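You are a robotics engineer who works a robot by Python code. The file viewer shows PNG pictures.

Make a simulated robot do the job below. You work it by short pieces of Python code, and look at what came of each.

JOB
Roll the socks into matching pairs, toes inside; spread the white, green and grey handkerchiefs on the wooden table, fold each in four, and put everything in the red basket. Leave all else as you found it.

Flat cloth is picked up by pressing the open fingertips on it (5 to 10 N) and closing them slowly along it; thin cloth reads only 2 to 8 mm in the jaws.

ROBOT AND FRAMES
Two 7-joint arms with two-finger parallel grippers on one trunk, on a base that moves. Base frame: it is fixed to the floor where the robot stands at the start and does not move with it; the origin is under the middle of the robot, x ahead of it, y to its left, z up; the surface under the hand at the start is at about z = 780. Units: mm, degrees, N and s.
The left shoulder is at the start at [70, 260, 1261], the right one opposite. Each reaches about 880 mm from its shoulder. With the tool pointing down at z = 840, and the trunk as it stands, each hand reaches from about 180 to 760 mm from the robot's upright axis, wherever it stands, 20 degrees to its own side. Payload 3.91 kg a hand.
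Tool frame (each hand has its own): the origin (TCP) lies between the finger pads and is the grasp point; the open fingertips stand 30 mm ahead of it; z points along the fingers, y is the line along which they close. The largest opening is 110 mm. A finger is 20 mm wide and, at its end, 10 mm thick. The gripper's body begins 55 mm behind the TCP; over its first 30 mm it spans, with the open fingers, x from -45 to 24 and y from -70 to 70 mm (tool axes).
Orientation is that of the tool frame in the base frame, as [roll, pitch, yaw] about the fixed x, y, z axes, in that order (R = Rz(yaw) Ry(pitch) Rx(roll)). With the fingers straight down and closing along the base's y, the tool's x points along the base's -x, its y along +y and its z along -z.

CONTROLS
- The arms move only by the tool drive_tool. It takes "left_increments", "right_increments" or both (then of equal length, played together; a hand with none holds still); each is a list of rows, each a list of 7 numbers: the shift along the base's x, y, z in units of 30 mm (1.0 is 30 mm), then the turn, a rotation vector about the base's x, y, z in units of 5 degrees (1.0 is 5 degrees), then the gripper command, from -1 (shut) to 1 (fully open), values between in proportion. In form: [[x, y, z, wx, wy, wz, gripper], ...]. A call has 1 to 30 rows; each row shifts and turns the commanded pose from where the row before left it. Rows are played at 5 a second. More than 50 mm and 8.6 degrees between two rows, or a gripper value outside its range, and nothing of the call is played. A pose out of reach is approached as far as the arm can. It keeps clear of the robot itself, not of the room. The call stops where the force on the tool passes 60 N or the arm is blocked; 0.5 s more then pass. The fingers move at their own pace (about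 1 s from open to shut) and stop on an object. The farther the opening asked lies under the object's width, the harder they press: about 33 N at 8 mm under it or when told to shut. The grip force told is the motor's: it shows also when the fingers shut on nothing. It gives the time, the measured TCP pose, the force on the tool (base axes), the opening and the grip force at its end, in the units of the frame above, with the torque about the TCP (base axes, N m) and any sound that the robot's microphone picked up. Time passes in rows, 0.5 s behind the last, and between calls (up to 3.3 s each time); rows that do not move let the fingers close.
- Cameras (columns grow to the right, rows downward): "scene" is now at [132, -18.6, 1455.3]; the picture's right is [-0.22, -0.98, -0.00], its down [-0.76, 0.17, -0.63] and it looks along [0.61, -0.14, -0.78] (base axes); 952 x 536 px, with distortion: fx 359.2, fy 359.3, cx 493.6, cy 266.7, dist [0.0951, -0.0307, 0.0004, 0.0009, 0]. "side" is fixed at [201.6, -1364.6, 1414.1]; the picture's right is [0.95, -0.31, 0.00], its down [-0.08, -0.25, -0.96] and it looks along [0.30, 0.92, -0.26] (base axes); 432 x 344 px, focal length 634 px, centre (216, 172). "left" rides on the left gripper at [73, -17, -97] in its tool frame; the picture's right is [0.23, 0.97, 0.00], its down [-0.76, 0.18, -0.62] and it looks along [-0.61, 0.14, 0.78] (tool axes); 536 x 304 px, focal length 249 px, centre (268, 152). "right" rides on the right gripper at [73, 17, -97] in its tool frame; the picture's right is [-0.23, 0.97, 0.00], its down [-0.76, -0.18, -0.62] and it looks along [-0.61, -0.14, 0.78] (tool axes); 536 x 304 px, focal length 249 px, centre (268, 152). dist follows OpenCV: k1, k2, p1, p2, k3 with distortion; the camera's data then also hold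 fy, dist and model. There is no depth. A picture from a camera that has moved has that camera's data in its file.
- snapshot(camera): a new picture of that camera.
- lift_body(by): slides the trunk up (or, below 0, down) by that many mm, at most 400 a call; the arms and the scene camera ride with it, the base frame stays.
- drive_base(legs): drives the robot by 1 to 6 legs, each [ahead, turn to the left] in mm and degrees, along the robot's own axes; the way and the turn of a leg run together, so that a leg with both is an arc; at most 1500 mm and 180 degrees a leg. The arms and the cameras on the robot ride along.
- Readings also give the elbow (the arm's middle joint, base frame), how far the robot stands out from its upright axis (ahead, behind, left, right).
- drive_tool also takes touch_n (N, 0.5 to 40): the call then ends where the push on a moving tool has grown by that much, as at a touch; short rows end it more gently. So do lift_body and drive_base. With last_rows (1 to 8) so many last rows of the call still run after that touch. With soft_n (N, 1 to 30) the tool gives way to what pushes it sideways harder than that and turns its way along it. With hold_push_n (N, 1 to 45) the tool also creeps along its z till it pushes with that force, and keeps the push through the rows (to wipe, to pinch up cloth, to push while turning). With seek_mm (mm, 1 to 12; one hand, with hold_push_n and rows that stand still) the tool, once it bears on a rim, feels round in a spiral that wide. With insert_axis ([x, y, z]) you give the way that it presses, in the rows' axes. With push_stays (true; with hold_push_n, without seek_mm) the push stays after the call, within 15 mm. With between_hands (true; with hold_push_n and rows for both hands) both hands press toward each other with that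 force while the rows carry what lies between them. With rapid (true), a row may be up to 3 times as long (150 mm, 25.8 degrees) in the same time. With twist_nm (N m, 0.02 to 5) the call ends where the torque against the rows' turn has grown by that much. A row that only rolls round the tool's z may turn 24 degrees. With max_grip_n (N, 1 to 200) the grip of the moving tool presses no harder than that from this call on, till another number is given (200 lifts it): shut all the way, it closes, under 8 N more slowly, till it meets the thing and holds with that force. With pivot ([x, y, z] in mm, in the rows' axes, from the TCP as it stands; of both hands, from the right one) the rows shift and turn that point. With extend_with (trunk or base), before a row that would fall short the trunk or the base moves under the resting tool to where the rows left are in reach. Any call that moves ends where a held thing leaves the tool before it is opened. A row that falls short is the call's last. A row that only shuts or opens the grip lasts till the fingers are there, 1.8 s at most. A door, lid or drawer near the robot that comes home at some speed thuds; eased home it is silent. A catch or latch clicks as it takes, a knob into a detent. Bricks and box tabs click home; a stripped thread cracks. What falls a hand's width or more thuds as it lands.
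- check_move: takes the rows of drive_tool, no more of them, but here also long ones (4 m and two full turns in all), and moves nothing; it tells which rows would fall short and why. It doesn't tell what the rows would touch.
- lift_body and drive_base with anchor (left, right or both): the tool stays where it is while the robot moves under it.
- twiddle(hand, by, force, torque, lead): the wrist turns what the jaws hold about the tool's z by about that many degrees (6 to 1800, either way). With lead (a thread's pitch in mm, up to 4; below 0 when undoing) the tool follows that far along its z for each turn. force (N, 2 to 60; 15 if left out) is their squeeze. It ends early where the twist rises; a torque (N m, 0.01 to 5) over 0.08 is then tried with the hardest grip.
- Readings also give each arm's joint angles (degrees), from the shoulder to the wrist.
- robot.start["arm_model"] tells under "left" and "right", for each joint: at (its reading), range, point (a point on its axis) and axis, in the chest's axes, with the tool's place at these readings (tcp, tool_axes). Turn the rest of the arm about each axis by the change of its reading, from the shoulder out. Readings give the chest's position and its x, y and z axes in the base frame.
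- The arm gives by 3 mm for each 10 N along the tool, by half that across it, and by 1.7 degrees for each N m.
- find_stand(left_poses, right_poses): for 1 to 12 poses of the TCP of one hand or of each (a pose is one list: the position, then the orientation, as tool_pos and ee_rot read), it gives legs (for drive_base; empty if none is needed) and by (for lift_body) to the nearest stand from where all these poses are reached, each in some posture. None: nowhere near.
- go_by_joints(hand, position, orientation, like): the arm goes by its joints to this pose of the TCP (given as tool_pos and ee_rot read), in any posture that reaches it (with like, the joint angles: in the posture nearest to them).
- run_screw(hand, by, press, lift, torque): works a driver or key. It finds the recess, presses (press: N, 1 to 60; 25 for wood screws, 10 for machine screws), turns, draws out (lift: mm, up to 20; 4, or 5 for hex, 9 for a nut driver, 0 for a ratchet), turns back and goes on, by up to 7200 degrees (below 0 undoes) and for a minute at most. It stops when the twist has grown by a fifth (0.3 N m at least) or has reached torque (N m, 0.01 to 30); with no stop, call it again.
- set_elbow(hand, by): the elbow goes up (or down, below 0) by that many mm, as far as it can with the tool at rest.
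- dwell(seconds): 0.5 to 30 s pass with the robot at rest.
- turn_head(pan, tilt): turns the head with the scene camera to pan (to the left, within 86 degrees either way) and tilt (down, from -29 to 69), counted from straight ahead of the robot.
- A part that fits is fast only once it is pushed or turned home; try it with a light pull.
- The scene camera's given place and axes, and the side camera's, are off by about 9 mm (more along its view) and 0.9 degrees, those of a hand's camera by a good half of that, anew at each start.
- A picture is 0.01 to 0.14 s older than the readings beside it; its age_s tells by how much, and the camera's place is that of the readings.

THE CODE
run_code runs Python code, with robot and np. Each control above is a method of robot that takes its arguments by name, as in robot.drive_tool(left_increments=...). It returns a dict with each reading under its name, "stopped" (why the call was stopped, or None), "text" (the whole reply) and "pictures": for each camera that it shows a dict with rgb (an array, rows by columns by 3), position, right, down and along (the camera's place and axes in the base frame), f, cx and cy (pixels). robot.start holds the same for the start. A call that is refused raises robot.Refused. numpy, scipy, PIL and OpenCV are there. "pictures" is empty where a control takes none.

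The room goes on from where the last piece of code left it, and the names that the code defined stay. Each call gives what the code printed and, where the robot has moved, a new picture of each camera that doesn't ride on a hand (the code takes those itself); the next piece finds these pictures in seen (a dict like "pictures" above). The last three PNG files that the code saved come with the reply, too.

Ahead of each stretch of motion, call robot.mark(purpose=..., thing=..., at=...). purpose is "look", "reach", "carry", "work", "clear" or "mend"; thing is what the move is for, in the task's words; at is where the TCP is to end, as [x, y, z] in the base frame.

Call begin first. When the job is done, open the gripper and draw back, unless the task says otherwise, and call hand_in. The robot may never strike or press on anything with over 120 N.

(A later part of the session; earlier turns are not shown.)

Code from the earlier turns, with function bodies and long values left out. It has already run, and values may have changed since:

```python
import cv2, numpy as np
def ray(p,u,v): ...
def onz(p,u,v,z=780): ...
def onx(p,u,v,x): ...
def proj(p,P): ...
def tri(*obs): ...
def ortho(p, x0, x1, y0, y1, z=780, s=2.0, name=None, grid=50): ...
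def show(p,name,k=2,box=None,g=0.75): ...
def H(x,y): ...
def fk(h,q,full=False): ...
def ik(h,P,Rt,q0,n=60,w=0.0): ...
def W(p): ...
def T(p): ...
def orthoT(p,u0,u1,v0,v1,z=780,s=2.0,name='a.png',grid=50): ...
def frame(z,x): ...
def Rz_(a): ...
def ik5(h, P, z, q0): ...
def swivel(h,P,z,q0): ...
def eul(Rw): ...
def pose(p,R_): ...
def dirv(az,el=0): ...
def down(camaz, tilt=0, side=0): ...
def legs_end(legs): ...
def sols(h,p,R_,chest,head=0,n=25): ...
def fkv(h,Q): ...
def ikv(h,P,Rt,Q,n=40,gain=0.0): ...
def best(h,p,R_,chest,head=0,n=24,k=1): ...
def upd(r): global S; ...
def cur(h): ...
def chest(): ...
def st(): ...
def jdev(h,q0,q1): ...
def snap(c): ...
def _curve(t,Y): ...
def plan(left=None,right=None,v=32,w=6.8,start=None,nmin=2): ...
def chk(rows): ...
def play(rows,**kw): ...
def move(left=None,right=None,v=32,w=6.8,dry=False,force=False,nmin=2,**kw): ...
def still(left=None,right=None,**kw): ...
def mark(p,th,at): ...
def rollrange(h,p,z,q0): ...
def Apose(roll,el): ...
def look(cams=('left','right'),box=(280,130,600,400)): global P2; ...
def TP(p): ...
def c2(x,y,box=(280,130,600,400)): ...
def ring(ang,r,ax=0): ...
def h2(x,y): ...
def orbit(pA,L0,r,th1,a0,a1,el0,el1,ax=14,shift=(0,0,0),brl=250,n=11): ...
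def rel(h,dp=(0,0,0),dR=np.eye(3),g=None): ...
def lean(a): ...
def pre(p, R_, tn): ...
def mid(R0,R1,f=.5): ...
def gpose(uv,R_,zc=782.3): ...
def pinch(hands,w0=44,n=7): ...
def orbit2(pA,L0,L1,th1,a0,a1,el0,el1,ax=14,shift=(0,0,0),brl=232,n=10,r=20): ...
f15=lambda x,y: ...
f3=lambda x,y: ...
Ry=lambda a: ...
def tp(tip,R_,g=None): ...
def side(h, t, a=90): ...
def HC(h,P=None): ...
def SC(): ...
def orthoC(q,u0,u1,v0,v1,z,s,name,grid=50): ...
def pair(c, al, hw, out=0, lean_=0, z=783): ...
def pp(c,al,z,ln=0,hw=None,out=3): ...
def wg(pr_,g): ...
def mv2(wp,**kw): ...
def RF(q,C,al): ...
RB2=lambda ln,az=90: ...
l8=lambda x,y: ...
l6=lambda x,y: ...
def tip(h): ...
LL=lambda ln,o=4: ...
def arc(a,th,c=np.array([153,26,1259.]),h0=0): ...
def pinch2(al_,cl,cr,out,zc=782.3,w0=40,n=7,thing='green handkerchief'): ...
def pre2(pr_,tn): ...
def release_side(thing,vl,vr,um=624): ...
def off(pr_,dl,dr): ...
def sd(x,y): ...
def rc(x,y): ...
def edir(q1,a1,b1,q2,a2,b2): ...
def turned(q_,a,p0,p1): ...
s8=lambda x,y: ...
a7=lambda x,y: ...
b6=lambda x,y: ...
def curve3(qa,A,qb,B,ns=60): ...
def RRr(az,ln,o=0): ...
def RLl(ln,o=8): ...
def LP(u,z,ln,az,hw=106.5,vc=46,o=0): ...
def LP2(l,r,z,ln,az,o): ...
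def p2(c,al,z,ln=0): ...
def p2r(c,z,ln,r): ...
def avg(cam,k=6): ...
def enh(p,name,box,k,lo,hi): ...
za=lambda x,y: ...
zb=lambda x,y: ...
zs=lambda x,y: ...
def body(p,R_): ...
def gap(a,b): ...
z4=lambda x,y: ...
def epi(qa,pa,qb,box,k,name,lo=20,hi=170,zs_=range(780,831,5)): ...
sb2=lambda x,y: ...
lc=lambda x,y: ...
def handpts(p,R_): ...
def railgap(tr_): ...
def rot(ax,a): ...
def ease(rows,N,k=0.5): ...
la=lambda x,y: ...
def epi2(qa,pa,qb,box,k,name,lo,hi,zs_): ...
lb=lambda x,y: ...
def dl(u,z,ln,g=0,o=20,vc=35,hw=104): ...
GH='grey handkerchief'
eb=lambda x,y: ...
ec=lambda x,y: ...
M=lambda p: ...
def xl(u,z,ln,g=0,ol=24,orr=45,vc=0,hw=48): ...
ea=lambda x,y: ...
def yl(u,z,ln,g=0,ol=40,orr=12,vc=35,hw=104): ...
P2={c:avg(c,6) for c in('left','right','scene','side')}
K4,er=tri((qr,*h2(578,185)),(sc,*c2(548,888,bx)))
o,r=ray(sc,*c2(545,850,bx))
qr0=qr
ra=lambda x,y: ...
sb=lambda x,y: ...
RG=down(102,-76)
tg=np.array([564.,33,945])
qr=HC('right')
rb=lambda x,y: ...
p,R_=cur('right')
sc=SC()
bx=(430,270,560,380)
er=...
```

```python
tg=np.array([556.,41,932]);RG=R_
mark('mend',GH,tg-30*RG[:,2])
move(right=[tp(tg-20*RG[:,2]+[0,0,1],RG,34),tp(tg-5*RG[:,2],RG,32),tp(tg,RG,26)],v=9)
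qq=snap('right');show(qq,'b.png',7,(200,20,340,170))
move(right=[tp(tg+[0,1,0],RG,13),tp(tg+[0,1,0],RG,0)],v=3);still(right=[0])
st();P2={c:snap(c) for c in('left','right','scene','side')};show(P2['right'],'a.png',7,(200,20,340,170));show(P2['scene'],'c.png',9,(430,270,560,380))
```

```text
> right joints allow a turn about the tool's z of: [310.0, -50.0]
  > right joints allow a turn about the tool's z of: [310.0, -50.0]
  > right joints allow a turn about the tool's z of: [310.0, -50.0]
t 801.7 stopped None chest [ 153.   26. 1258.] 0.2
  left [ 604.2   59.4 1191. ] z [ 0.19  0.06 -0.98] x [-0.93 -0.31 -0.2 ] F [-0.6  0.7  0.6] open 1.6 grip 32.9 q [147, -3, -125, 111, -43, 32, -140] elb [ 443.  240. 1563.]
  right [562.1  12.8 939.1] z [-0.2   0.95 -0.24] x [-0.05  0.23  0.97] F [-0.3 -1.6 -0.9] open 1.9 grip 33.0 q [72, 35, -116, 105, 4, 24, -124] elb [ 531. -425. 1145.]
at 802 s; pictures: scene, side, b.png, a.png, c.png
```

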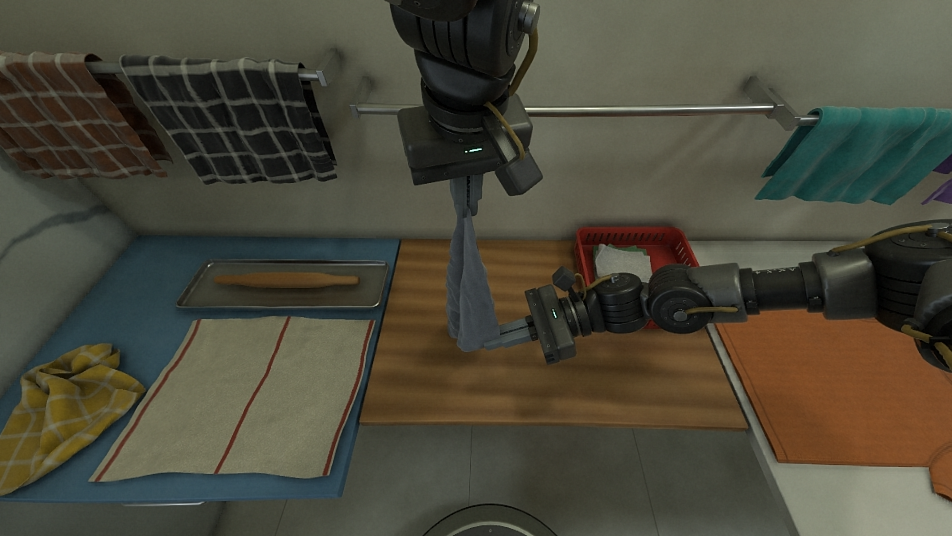

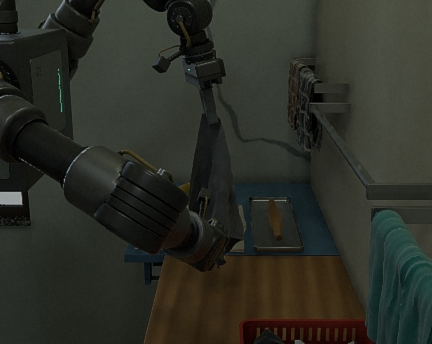

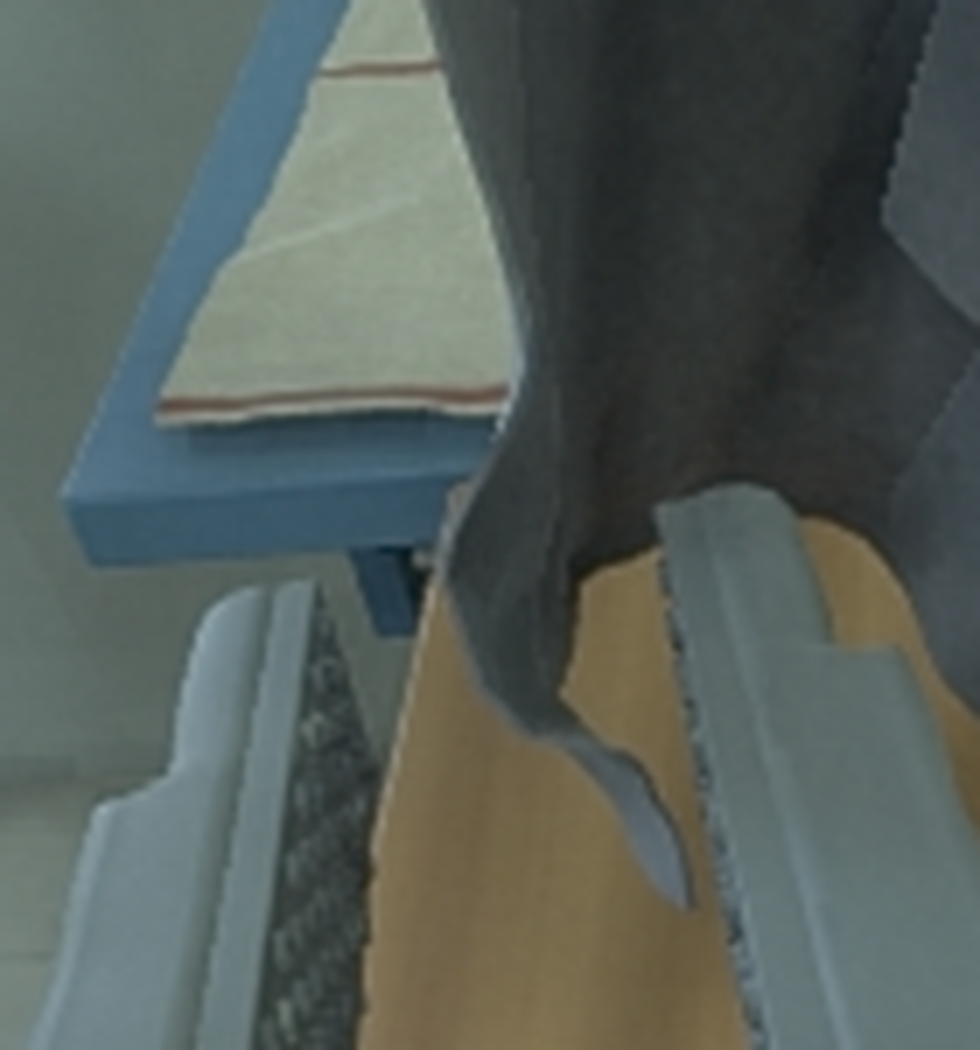

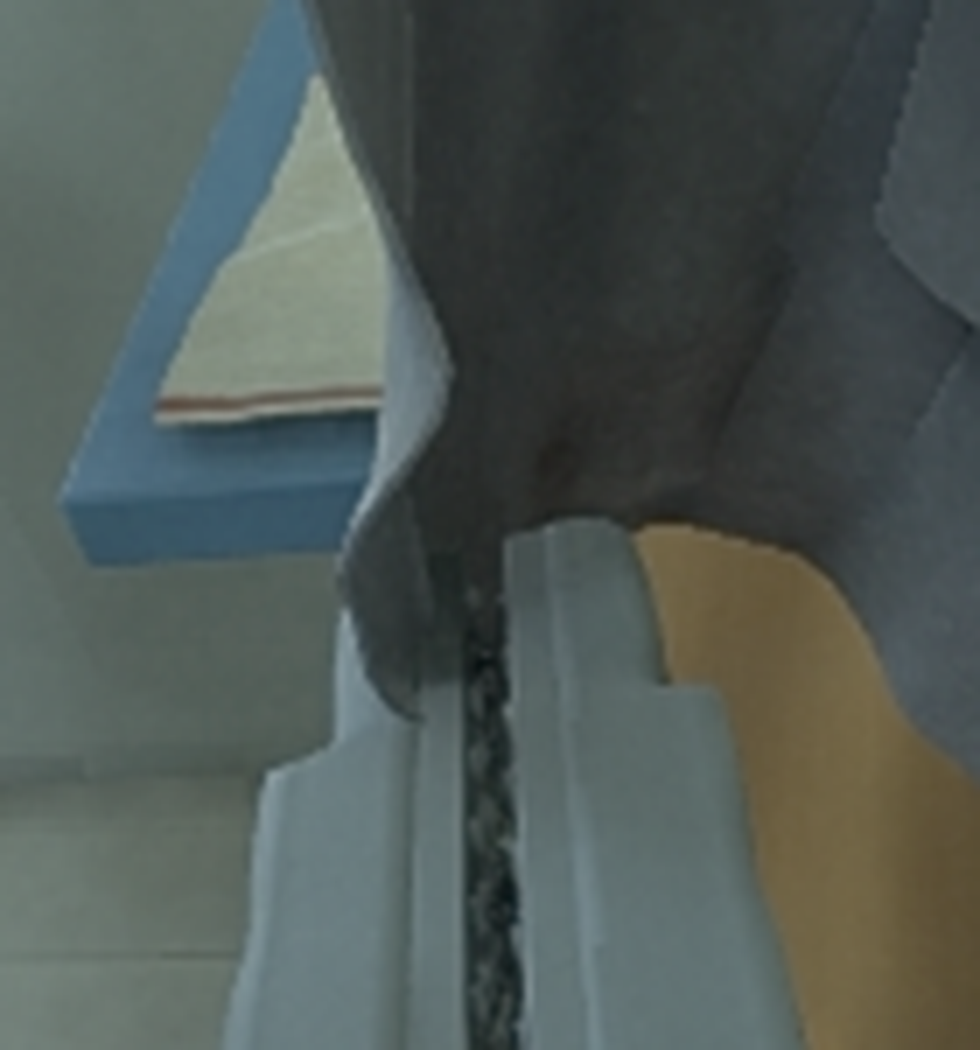

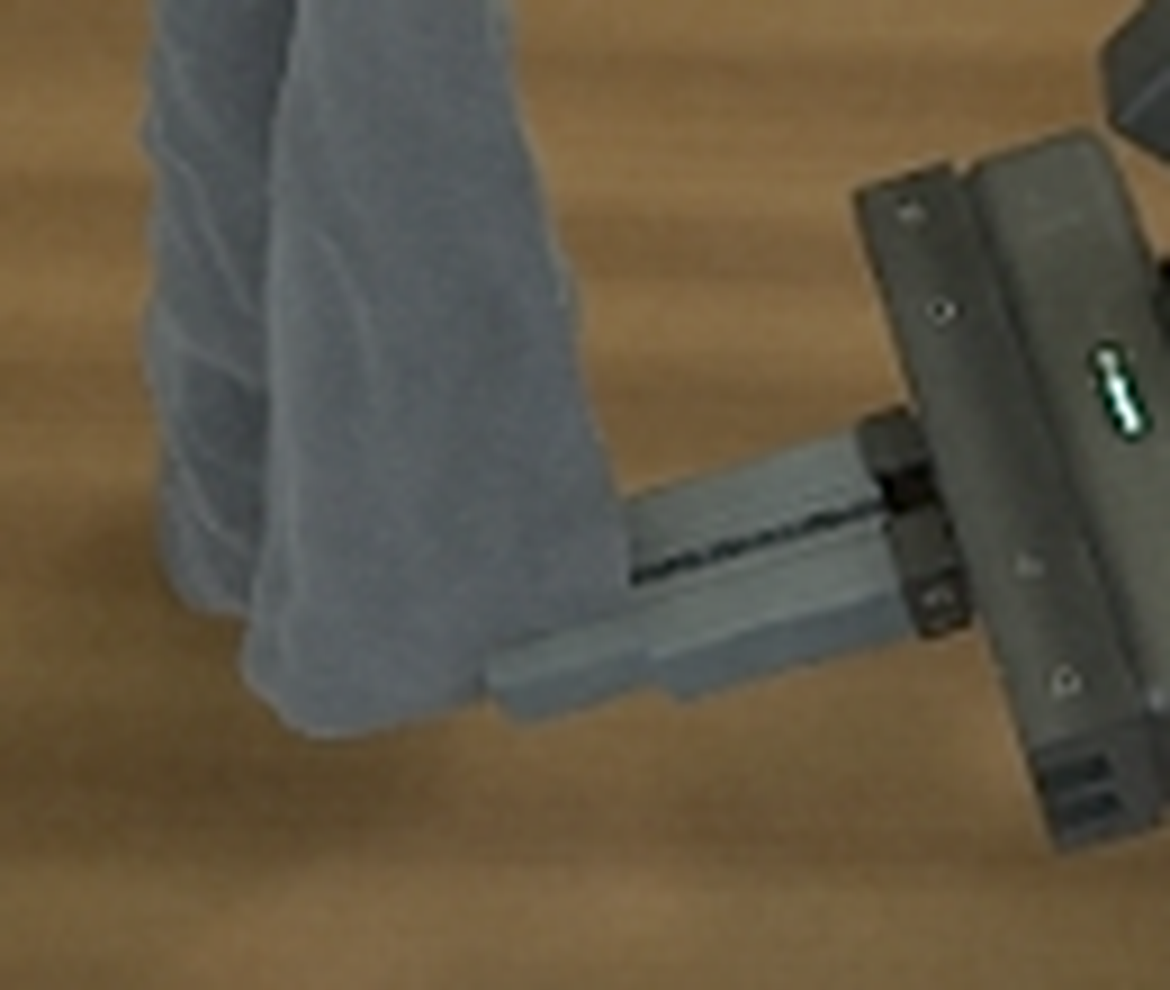

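```python
HW=112
def yl(u,z,ln,g=0,ol=40,orr=10,vc=35,hw=None):
    hw=hw or HW;return tp((u,vc+hw,z),Ry(-ln)@down(-90,-ol),g),tp((u,vc-hw,z),Ry(-ln)@down(90,-orr),g)
RL_,RR=cur('left')[1],cur('right')[1];A,B=yl(745,1055,28)
def lv(c,phi,du,h,f):
    d=np.array([du,np.sin(np.radians(phi)),np.cos(np.radians(phi))]);d/=np.linalg.norm(d);c=np.array(c,float)
    return tp(c+h*d,mid(RL_,A[1],f),0),tp(c-h*d,mid(RR,B[1],f),0)
wp=[lv((612,46,1062),28,.15,114,.27),lv((655,40,1073),52,.07,112,.55),lv((700,36,1070),74,.02,111,.8),(A,B)]
rows,trk=mv2(wp,v=24,w=6.5,dry=True)
print([round(float(np.linalg.norm(a+30*b[:,2]-c-30*d[:,2]))) for a,b,c,d in zip(trk['left'][0],trk['left'][1],trk['right'][0],trk['right'][1])],railgap(trk['left']),railgap(trk['right']))
mark('mend',GH,A[0]);play(rows);upd(robot.dwell(seconds=0.6));st();look(('side','right'),box=(350,130,640,380))
```

```text
rows 13 every row is in reach
[237, 232, 228, 228, 228, 227, 225, 224, 223, 223, 222, 221, 222, 224] 61.8 66.2
  > left joints allow a turn about the tool's z of: [50.0, -300.0]
  > right joints allow a turn about the tool's z of: [270.0, -80.0]
t 805.6 stopped None chest [ 153.   26. 1258.] 0.2
  left [ 734.1  166.7 1075.2] z [ 0.36 -0.64 -0.68] x [-0.31 -0.76  0.57] F [-0.3 -0.2  0.6] open 1.6 grip 33.3 q [109, 41, -122, 110, -20, 1, -121] elb [ 511.  517. 1340.]
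  right [ 731.4  -81.9 1081.6] z [ 0.46  0.17 -0.87] x [-0.08  0.99  0.15] F [-0.5 -0.4  0.2] open 1.9 grip 32.9 q [119, 18, -123, 111, -49, -9, -92] elb [ 552. -326. 1423.]
at 806 s; pictures: scene, side, a.png, b.png, c.png
```

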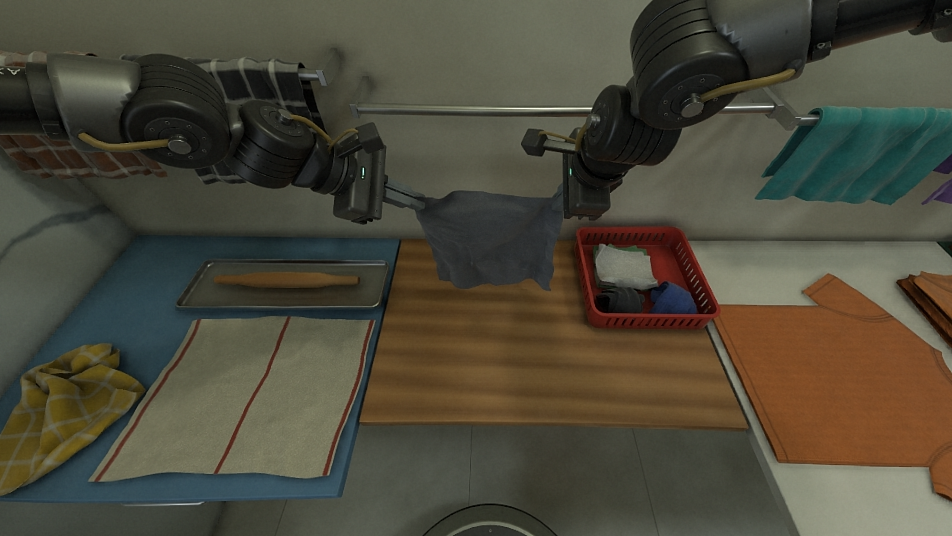

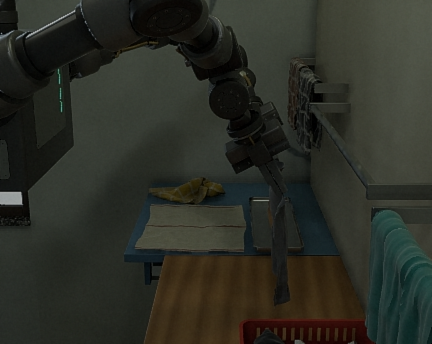

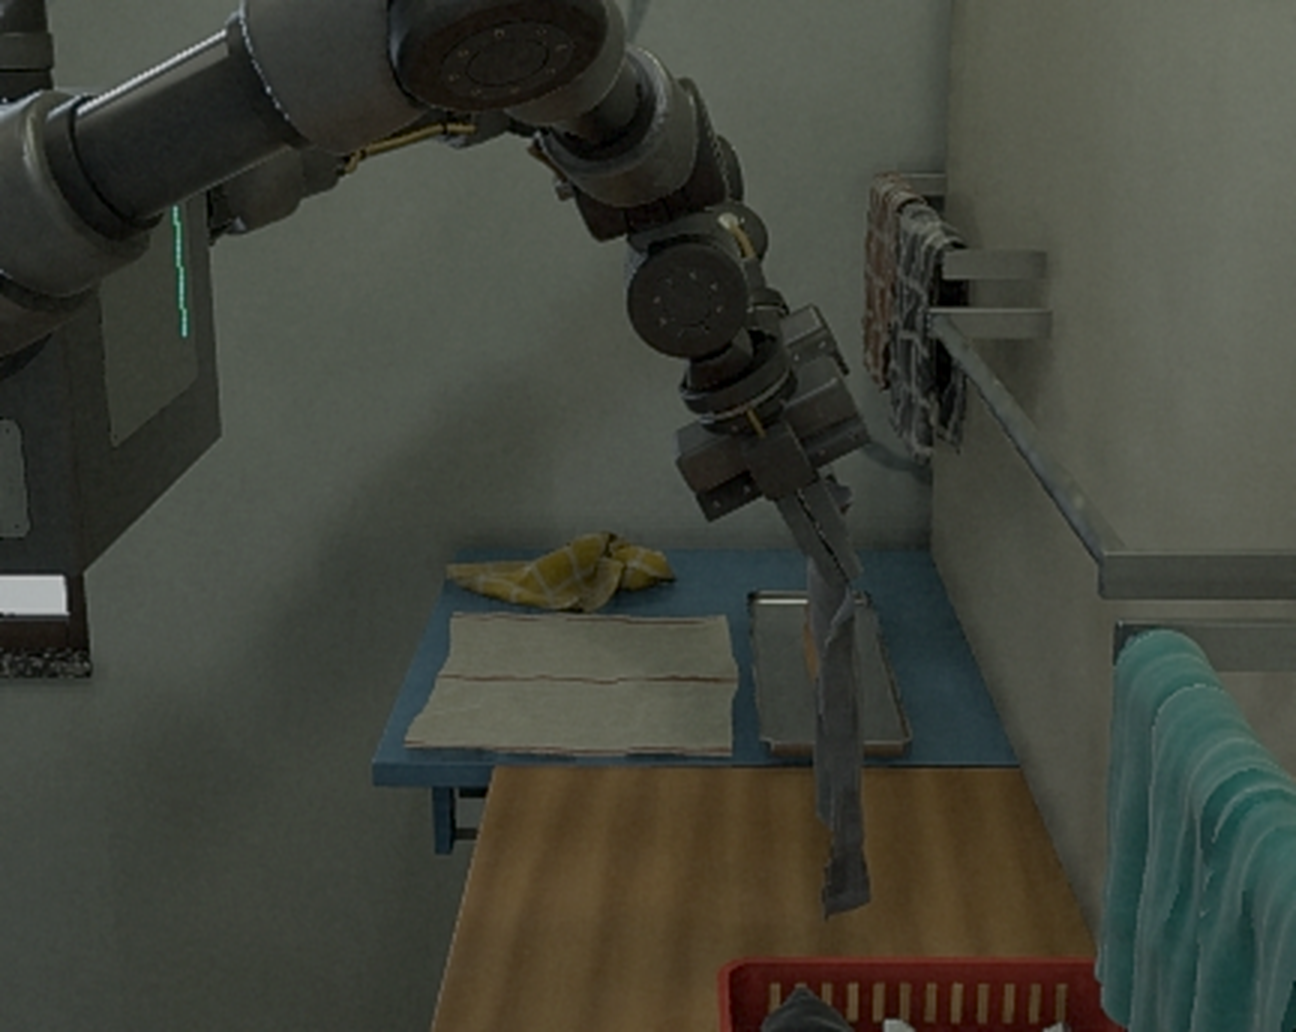

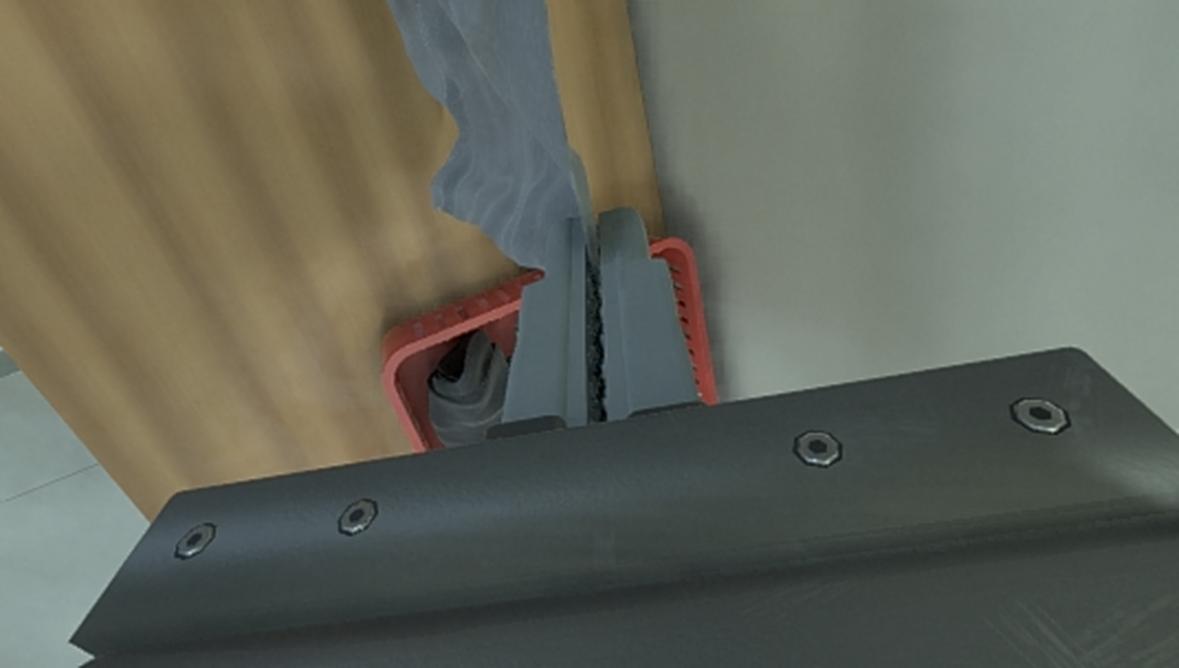

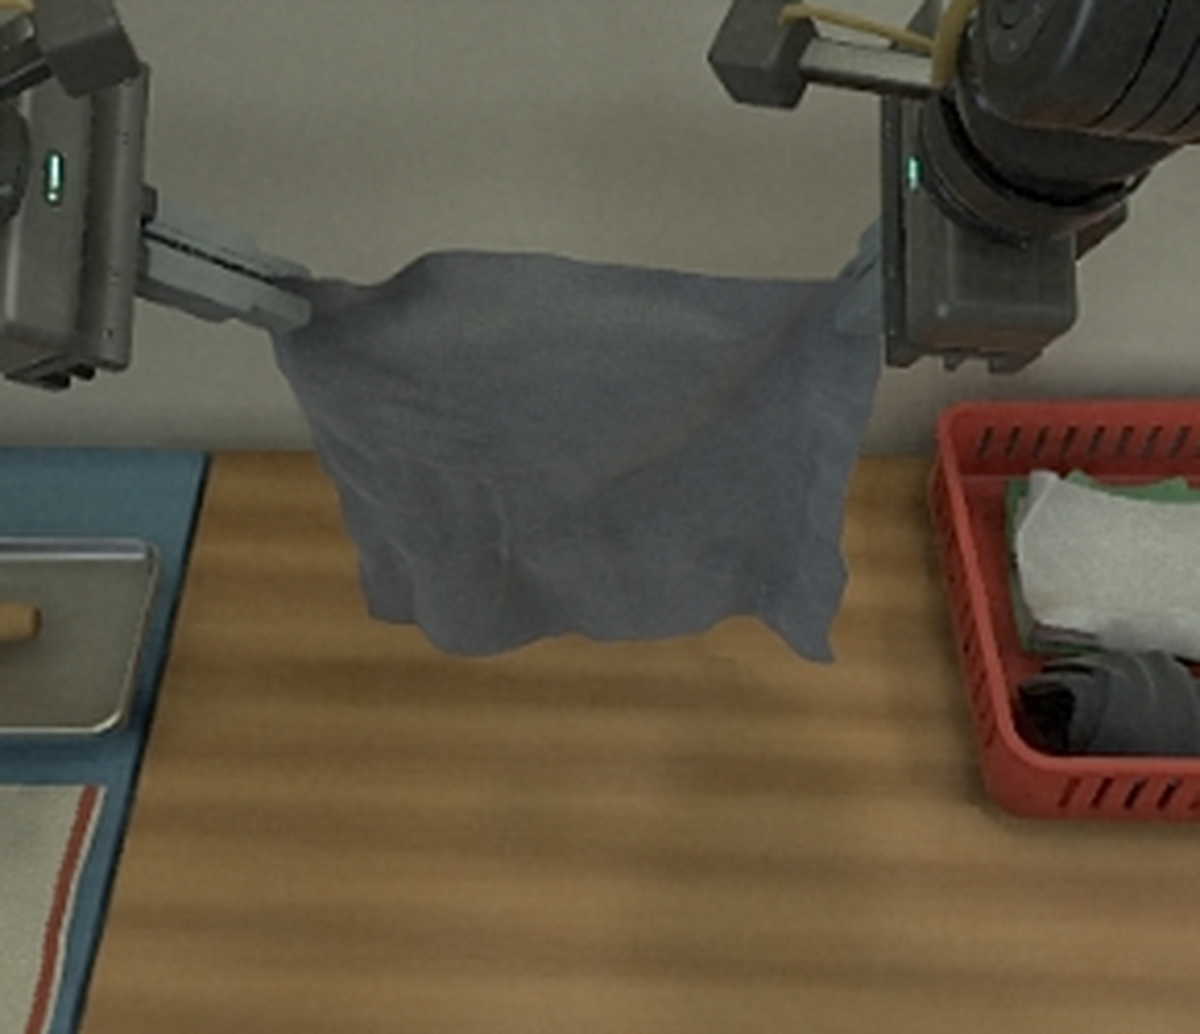

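```python
P2={c:avg(c,8) for c in('left','right','scene','side')}
enh(P2['side'],'a.png',(255,225,315,315),11,10,95)
enh(P2['scene'],'b.png',(410,180,575,300),7,30,125)
show(P2['left'],'c.png',2.2);print(tip('left'),tip('right'))
```

```text
[ 744.82434408  147.38562467 1054.92246666] [ 745.16134565  -76.82034466 1055.44068957]
at 808 s; pictures: a.png, b.png, c.png
```

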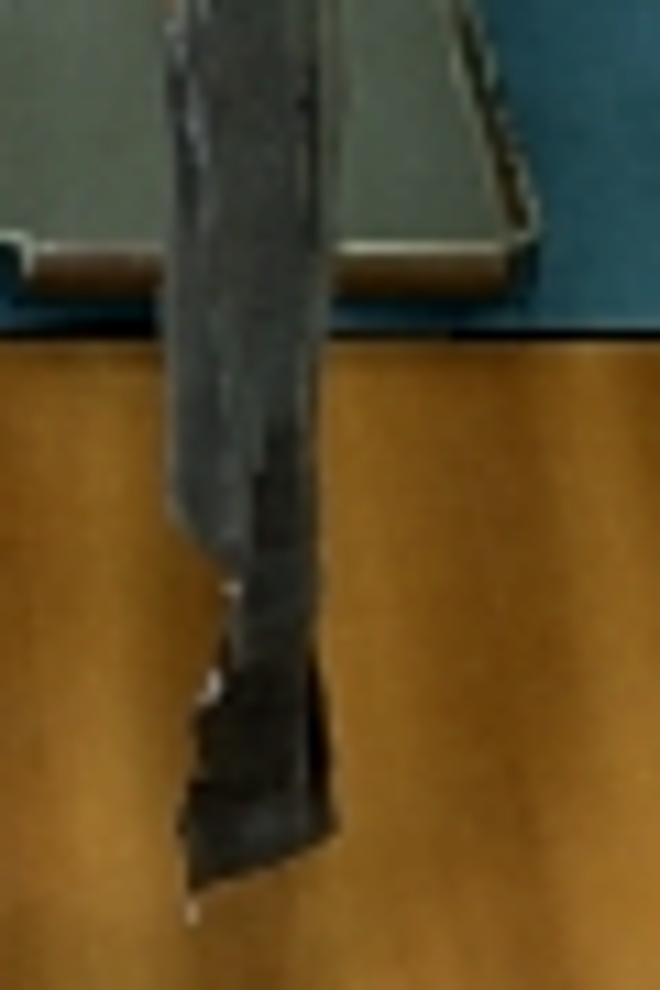

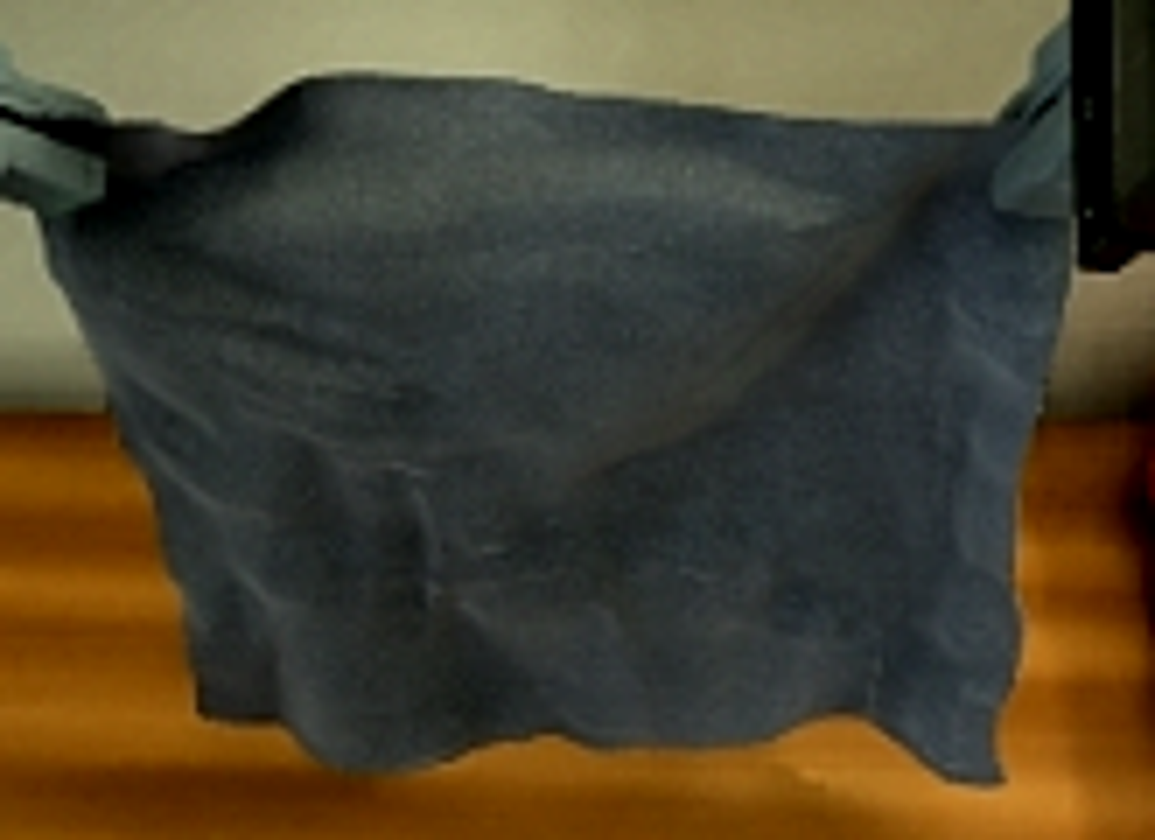

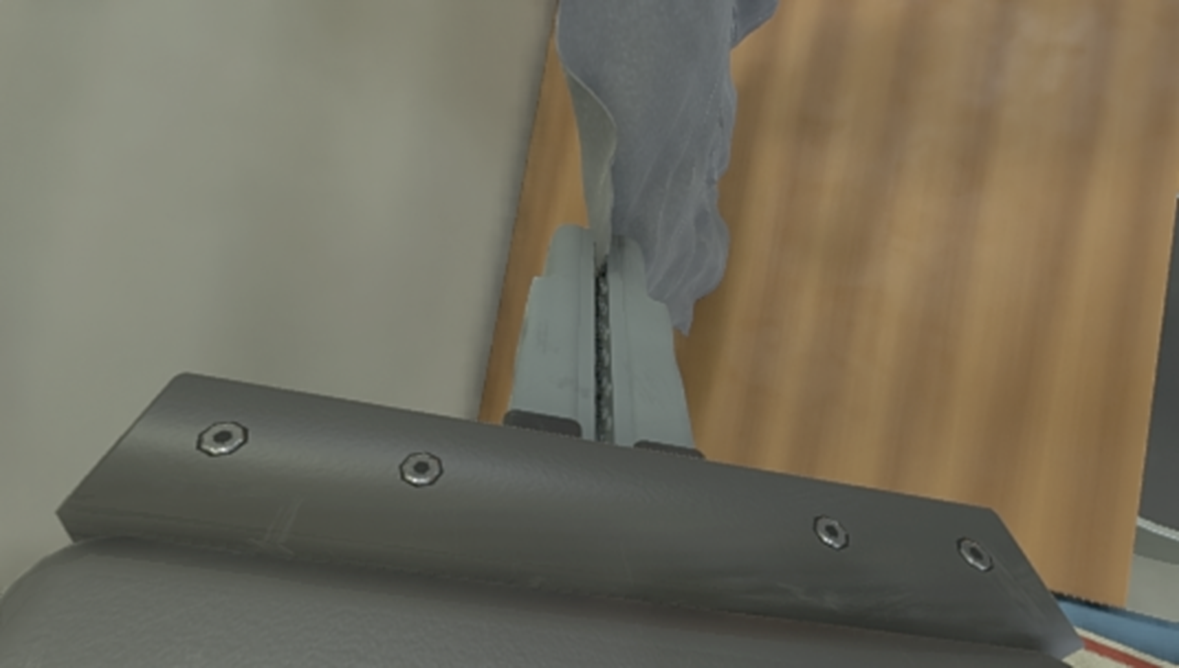

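```python
ql,qr,sc=HC('left'),HC('right'),SC();qs=TP(P2['side'])
sb=lambda x,y:(410+(x+.5)/7-.5,180+(y+.5)/7-.5);sa=lambda x,y:(255+(x+.5)/11-.5+.4,225+(y+.5)/11-.5+3)
print('BL',tri((ql,*h2(687,335)),(sc,*sb(198,712))))
print('BR',tri((qr,*h2(435,208)),(sc,*sb(1003,783))),tri((qs,*sa(192,915)),(sc,*sb(1003,783))))
print('wave',tri((ql,*h2(727,255)),(sc,*sb(360,770))))
```

```text
BL (array([757.24027087, 145.47978576, 824.07080516]), [0.0, 0.0])
BR (array([ 732.29549885, -100.38721225,  823.24042799]), [0.7, 0.7]) (array([729.62699747, -99.872392  , 828.8133948 ]), [0.9, 0.9])
wave (array([737.85436067,  91.43362587, 823.88742948]), [3.3, 3.3])
at 808 s; pictures: none, as the robot has not moved
```

```python
HW=113
wp=[yl(790,1042,36),yl(815,1026,40),yl(808,1014,40),yl(784,1006,39),yl(758,998,37),yl(728,982,34),yl(692,948,31),yl(656,912,27),yl(606,864,22),yl(566,824,16),yl(540,799,12)]
rows,trk=mv2(wp,v=17,dry=True);print(railgap(trk['left']),railgap(trk['right']))
mark('mend',GH,wp[-1][0][0])
mv2(wp[:5],v=17);q1=snap('scene');q2=snap('side')
show(q1,'a.png',6,(400,200,600,330));show(q2,'b.png',9,(240,200,340,320));st()
```

```text
rows 26 every row is in reach
33.7 33.6
  > left joints allow a turn about the tool's z of: [40.0, -320.0]
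  > right joints allow a turn about the tool's z of: [270.0, -80.0]
t 810.2 stopped None chest [ 153.   26. 1256.] 0.2
  left [ 743.8  167.1 1015.9] z [ 0.46 -0.64 -0.61] x [-0.38 -0.77  0.51] F [-0.3 -0.   0.3] open 1.6 grip 33.1 q [100, 41, -124, 110, -10, -10, -134] elb [ 520.  518. 1292.]
  right [ 740.   -83.2 1021.4] z [ 0.6   0.18 -0.78] x [-0.11  0.98  0.14] F [-0.2 -0.6  0.1] open 1.9 grip 32.8 q [110, 19, -124, 113, -47, -30, -95] elb [ 575. -330. 1364.]
at 810 s; pictures: scene, side, a.png, b.png
```

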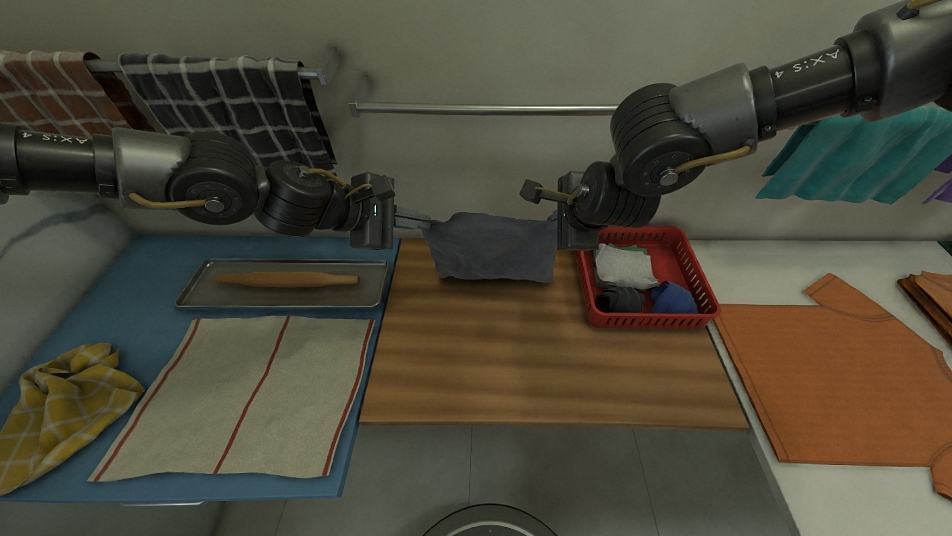

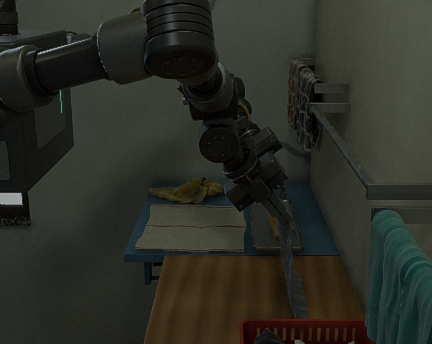

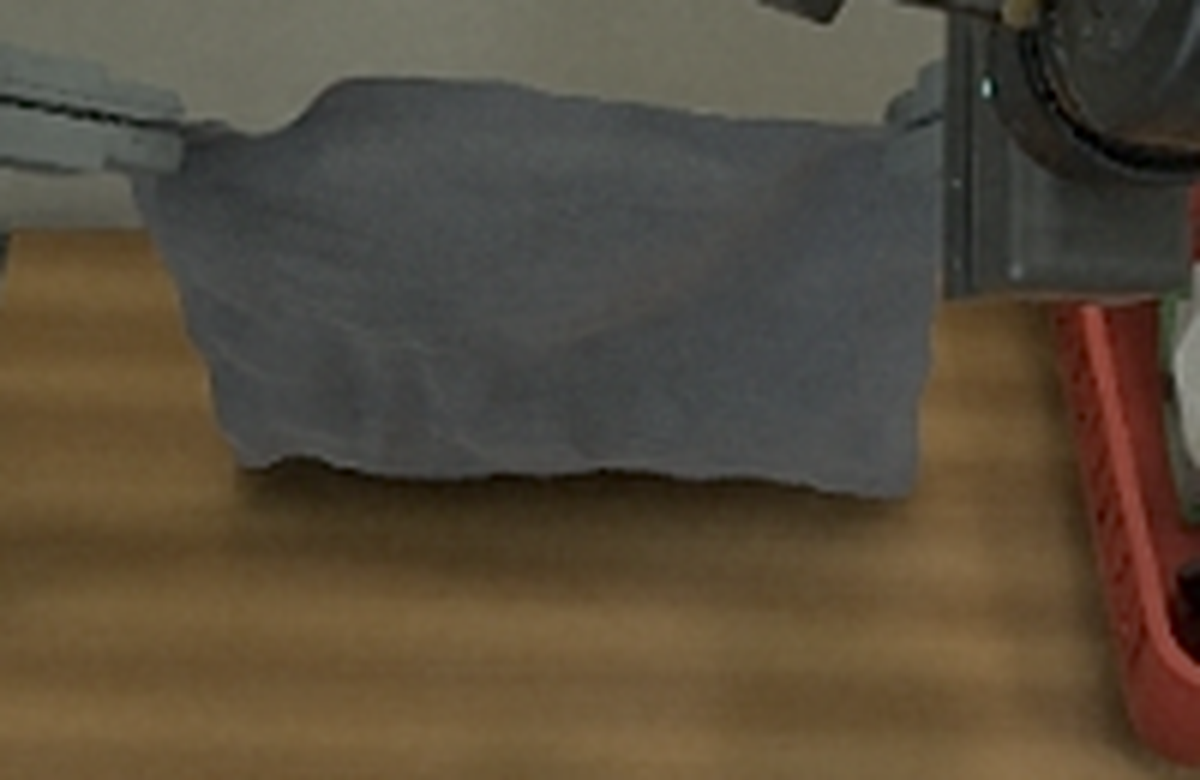

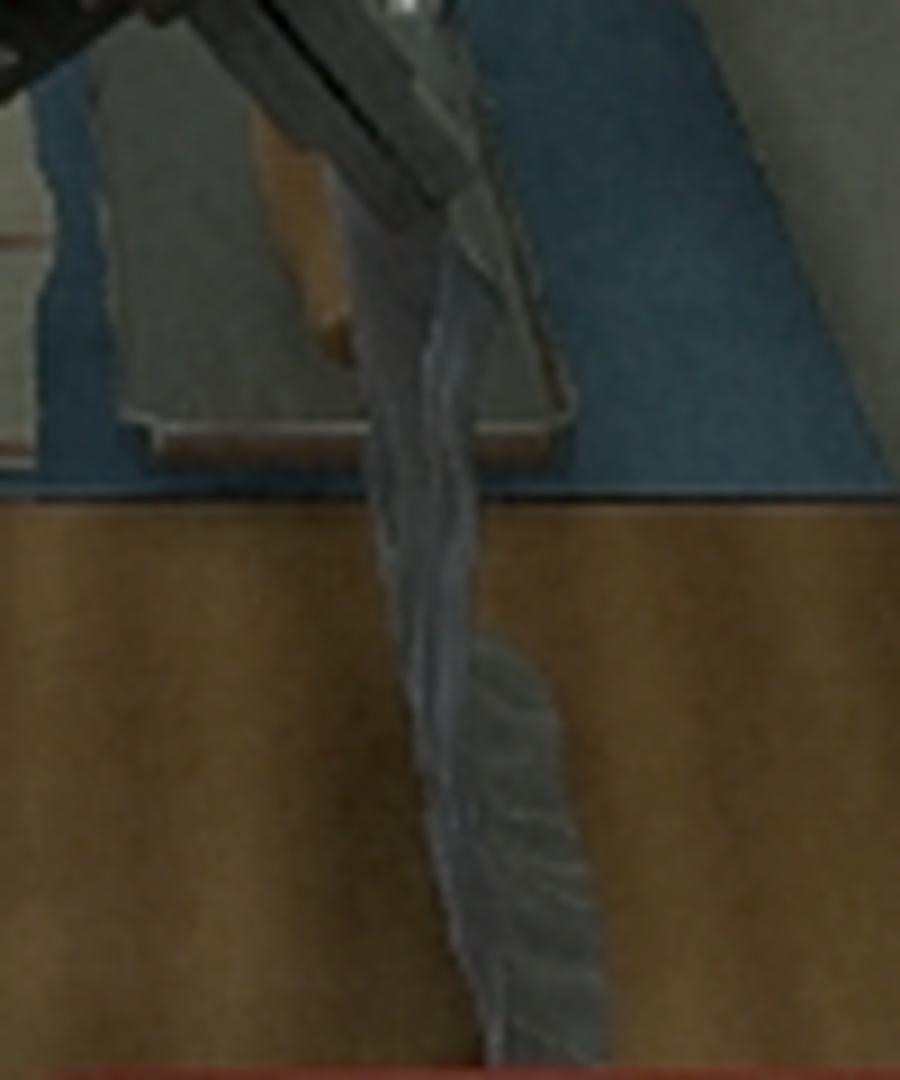

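```python
mv2(wp[5:],v=20);st();look(('left','right'),box=(340,230,640,440))
```

```text
> left joints allow a turn about the tool's z of: [30.0, -310.0]
  > right joints allow a turn about the tool's z of: [260.0, -90.0]
t 814.0 stopped None chest [ 153.   25. 1257.] 0.2
  left [535.1 166.8 821.9] z [ 0.16 -0.65 -0.75] x [-0.14 -0.76  0.63] F [-0.1 -0.1  0.6] open 1.6 grip 33.0 q [71, 45, -124, 119, -8, -18, -139] elb [ 484.  538. 1149.]
  right [533.2 -82.8 828. ] z [ 0.21  0.18 -0.96] x [-0.04  0.98  0.17] F [-0.1 -0.6  0.4] open 1.9 grip 33.5 q [83, 17, -125, 123, -52, -39, -84] elb [ 588. -317. 1194.]
at 814 s; pictures: scene, side, a.png, b.png, c.png
```

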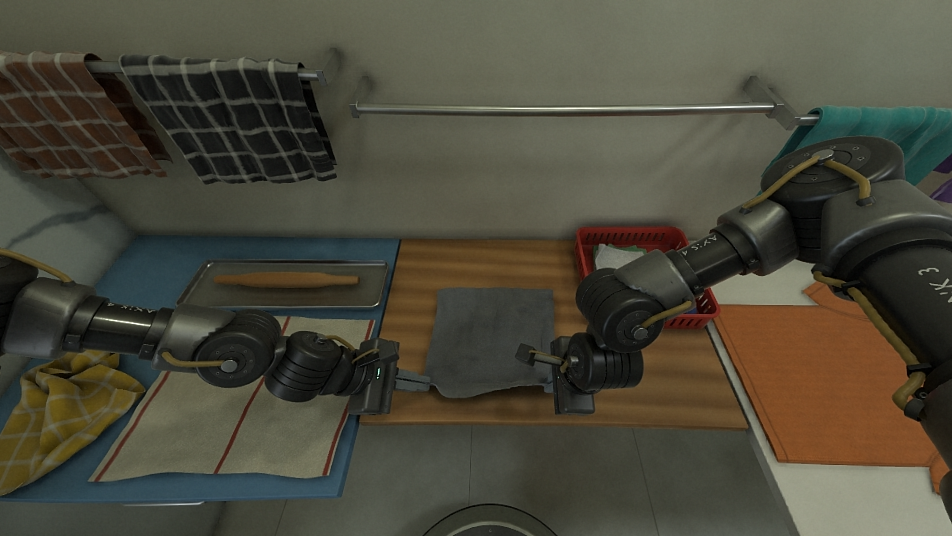

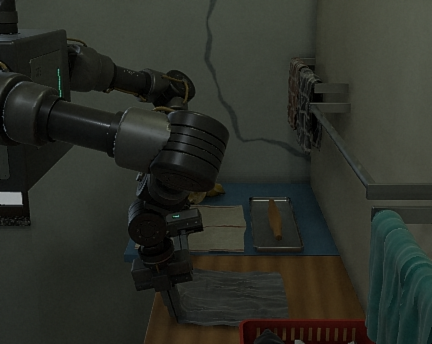

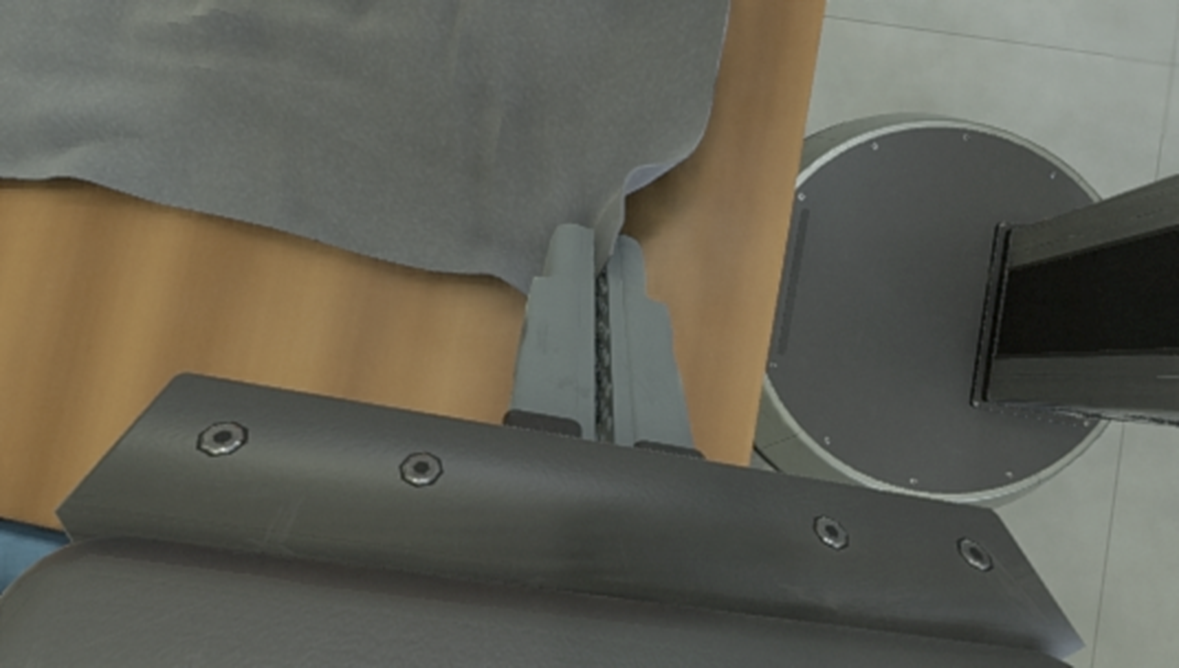

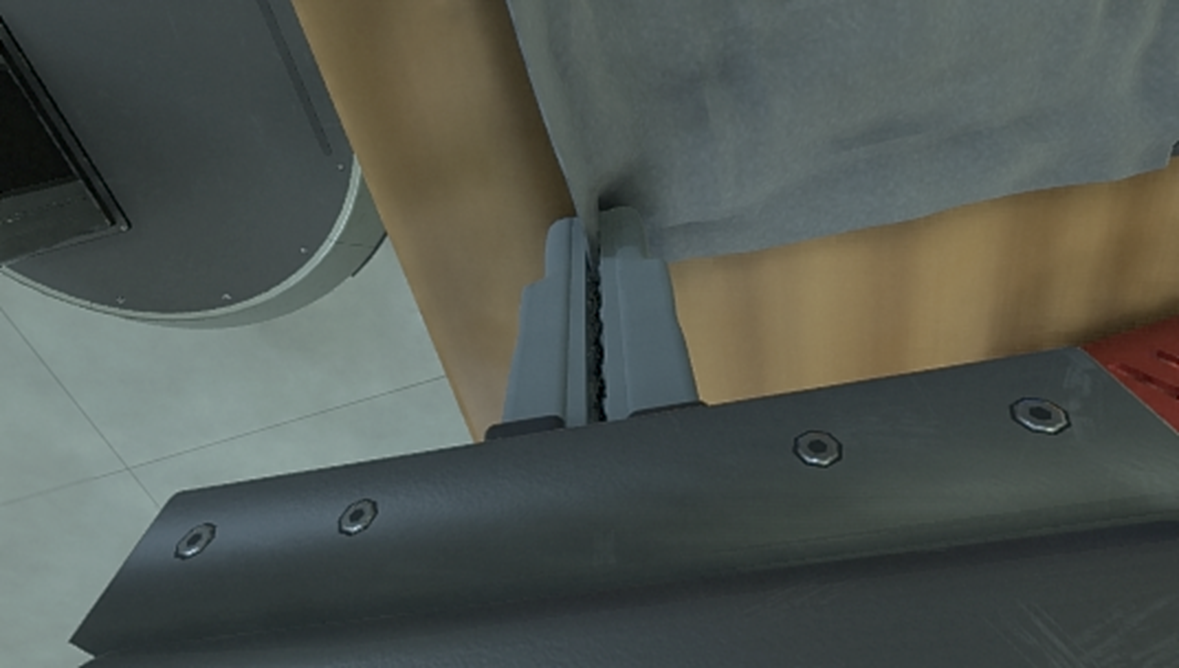

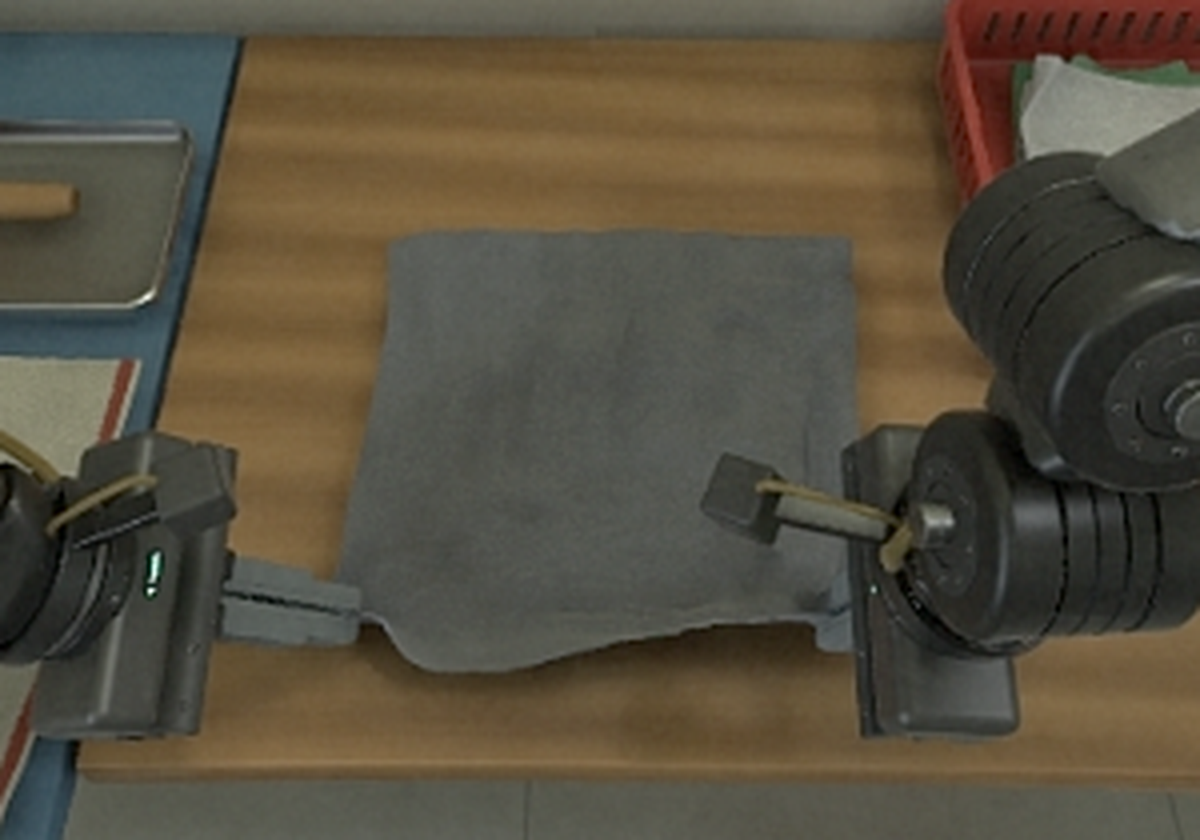

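```python
mark('clear',GH,yl(512,815,10)[0][0])
mv2([yl(538,797,12,12),yl(528,797,12,26),yl(512,803,11,32),yl(508,826,10,34)],v=8)
RL_,RR=cur('left')[1],cur('right')[1]
LF=down(90,3);RFi=down(90,-3)
ll=[tp((530,160,850),down(-55,-25),36),tp((560,165,868),down(-15,-12),38),tp((595,165,872),down(25,-4),40),tp((625,160,868),down(60,0),40),tp((642,152,858),LF,40)]
rr=[tp((525+30*i,-84-[2,5,6,5,2][i],z),mid(RR,RFi,(i+1)/5),40) for i,z in enumerate((846,862,868,866,858))]
mark('reach',GH,ll[-1][0])
move(left=ll,right=rr,v=26,w=8.2);st();look(('left','right'),box=(340,230,640,440))
```

```text
> left joints allow a turn about the tool's z of: [30.0, -300.0]
  > right joints allow a turn about the tool's z of: [240.0, -100.0]
  > left joints allow a turn about the tool's z of: [260.0, -90.0]
  > right joints allow a turn about the tool's z of: [270.0, -80.0]
t 821.6 stopped None chest [ 153.   26. 1265.] 0.2
  left [642.2 153.7 887.8] z [-0.   -0.05 -1.  ] x [ 0.    1.   -0.05] F [-0.6  0.7  0.7] open 38.4 grip 0.0 q [90, 17, -115, 100, -62, -3, 81] elb [ 591.  372. 1254.]
  right [644.9 -87.3 888.7] z [ 0.01  0.05 -1.  ] x [-0.    1.    0.05] F [-0.  -0.2 -0.2] open 38.4 grip 0.1 q [94, 14, -120, 100, -57, -2, -96] elb [ 597. -301. 1272.]
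at 822 s; pictures: scene, side, a.png, b.png, c.png
```

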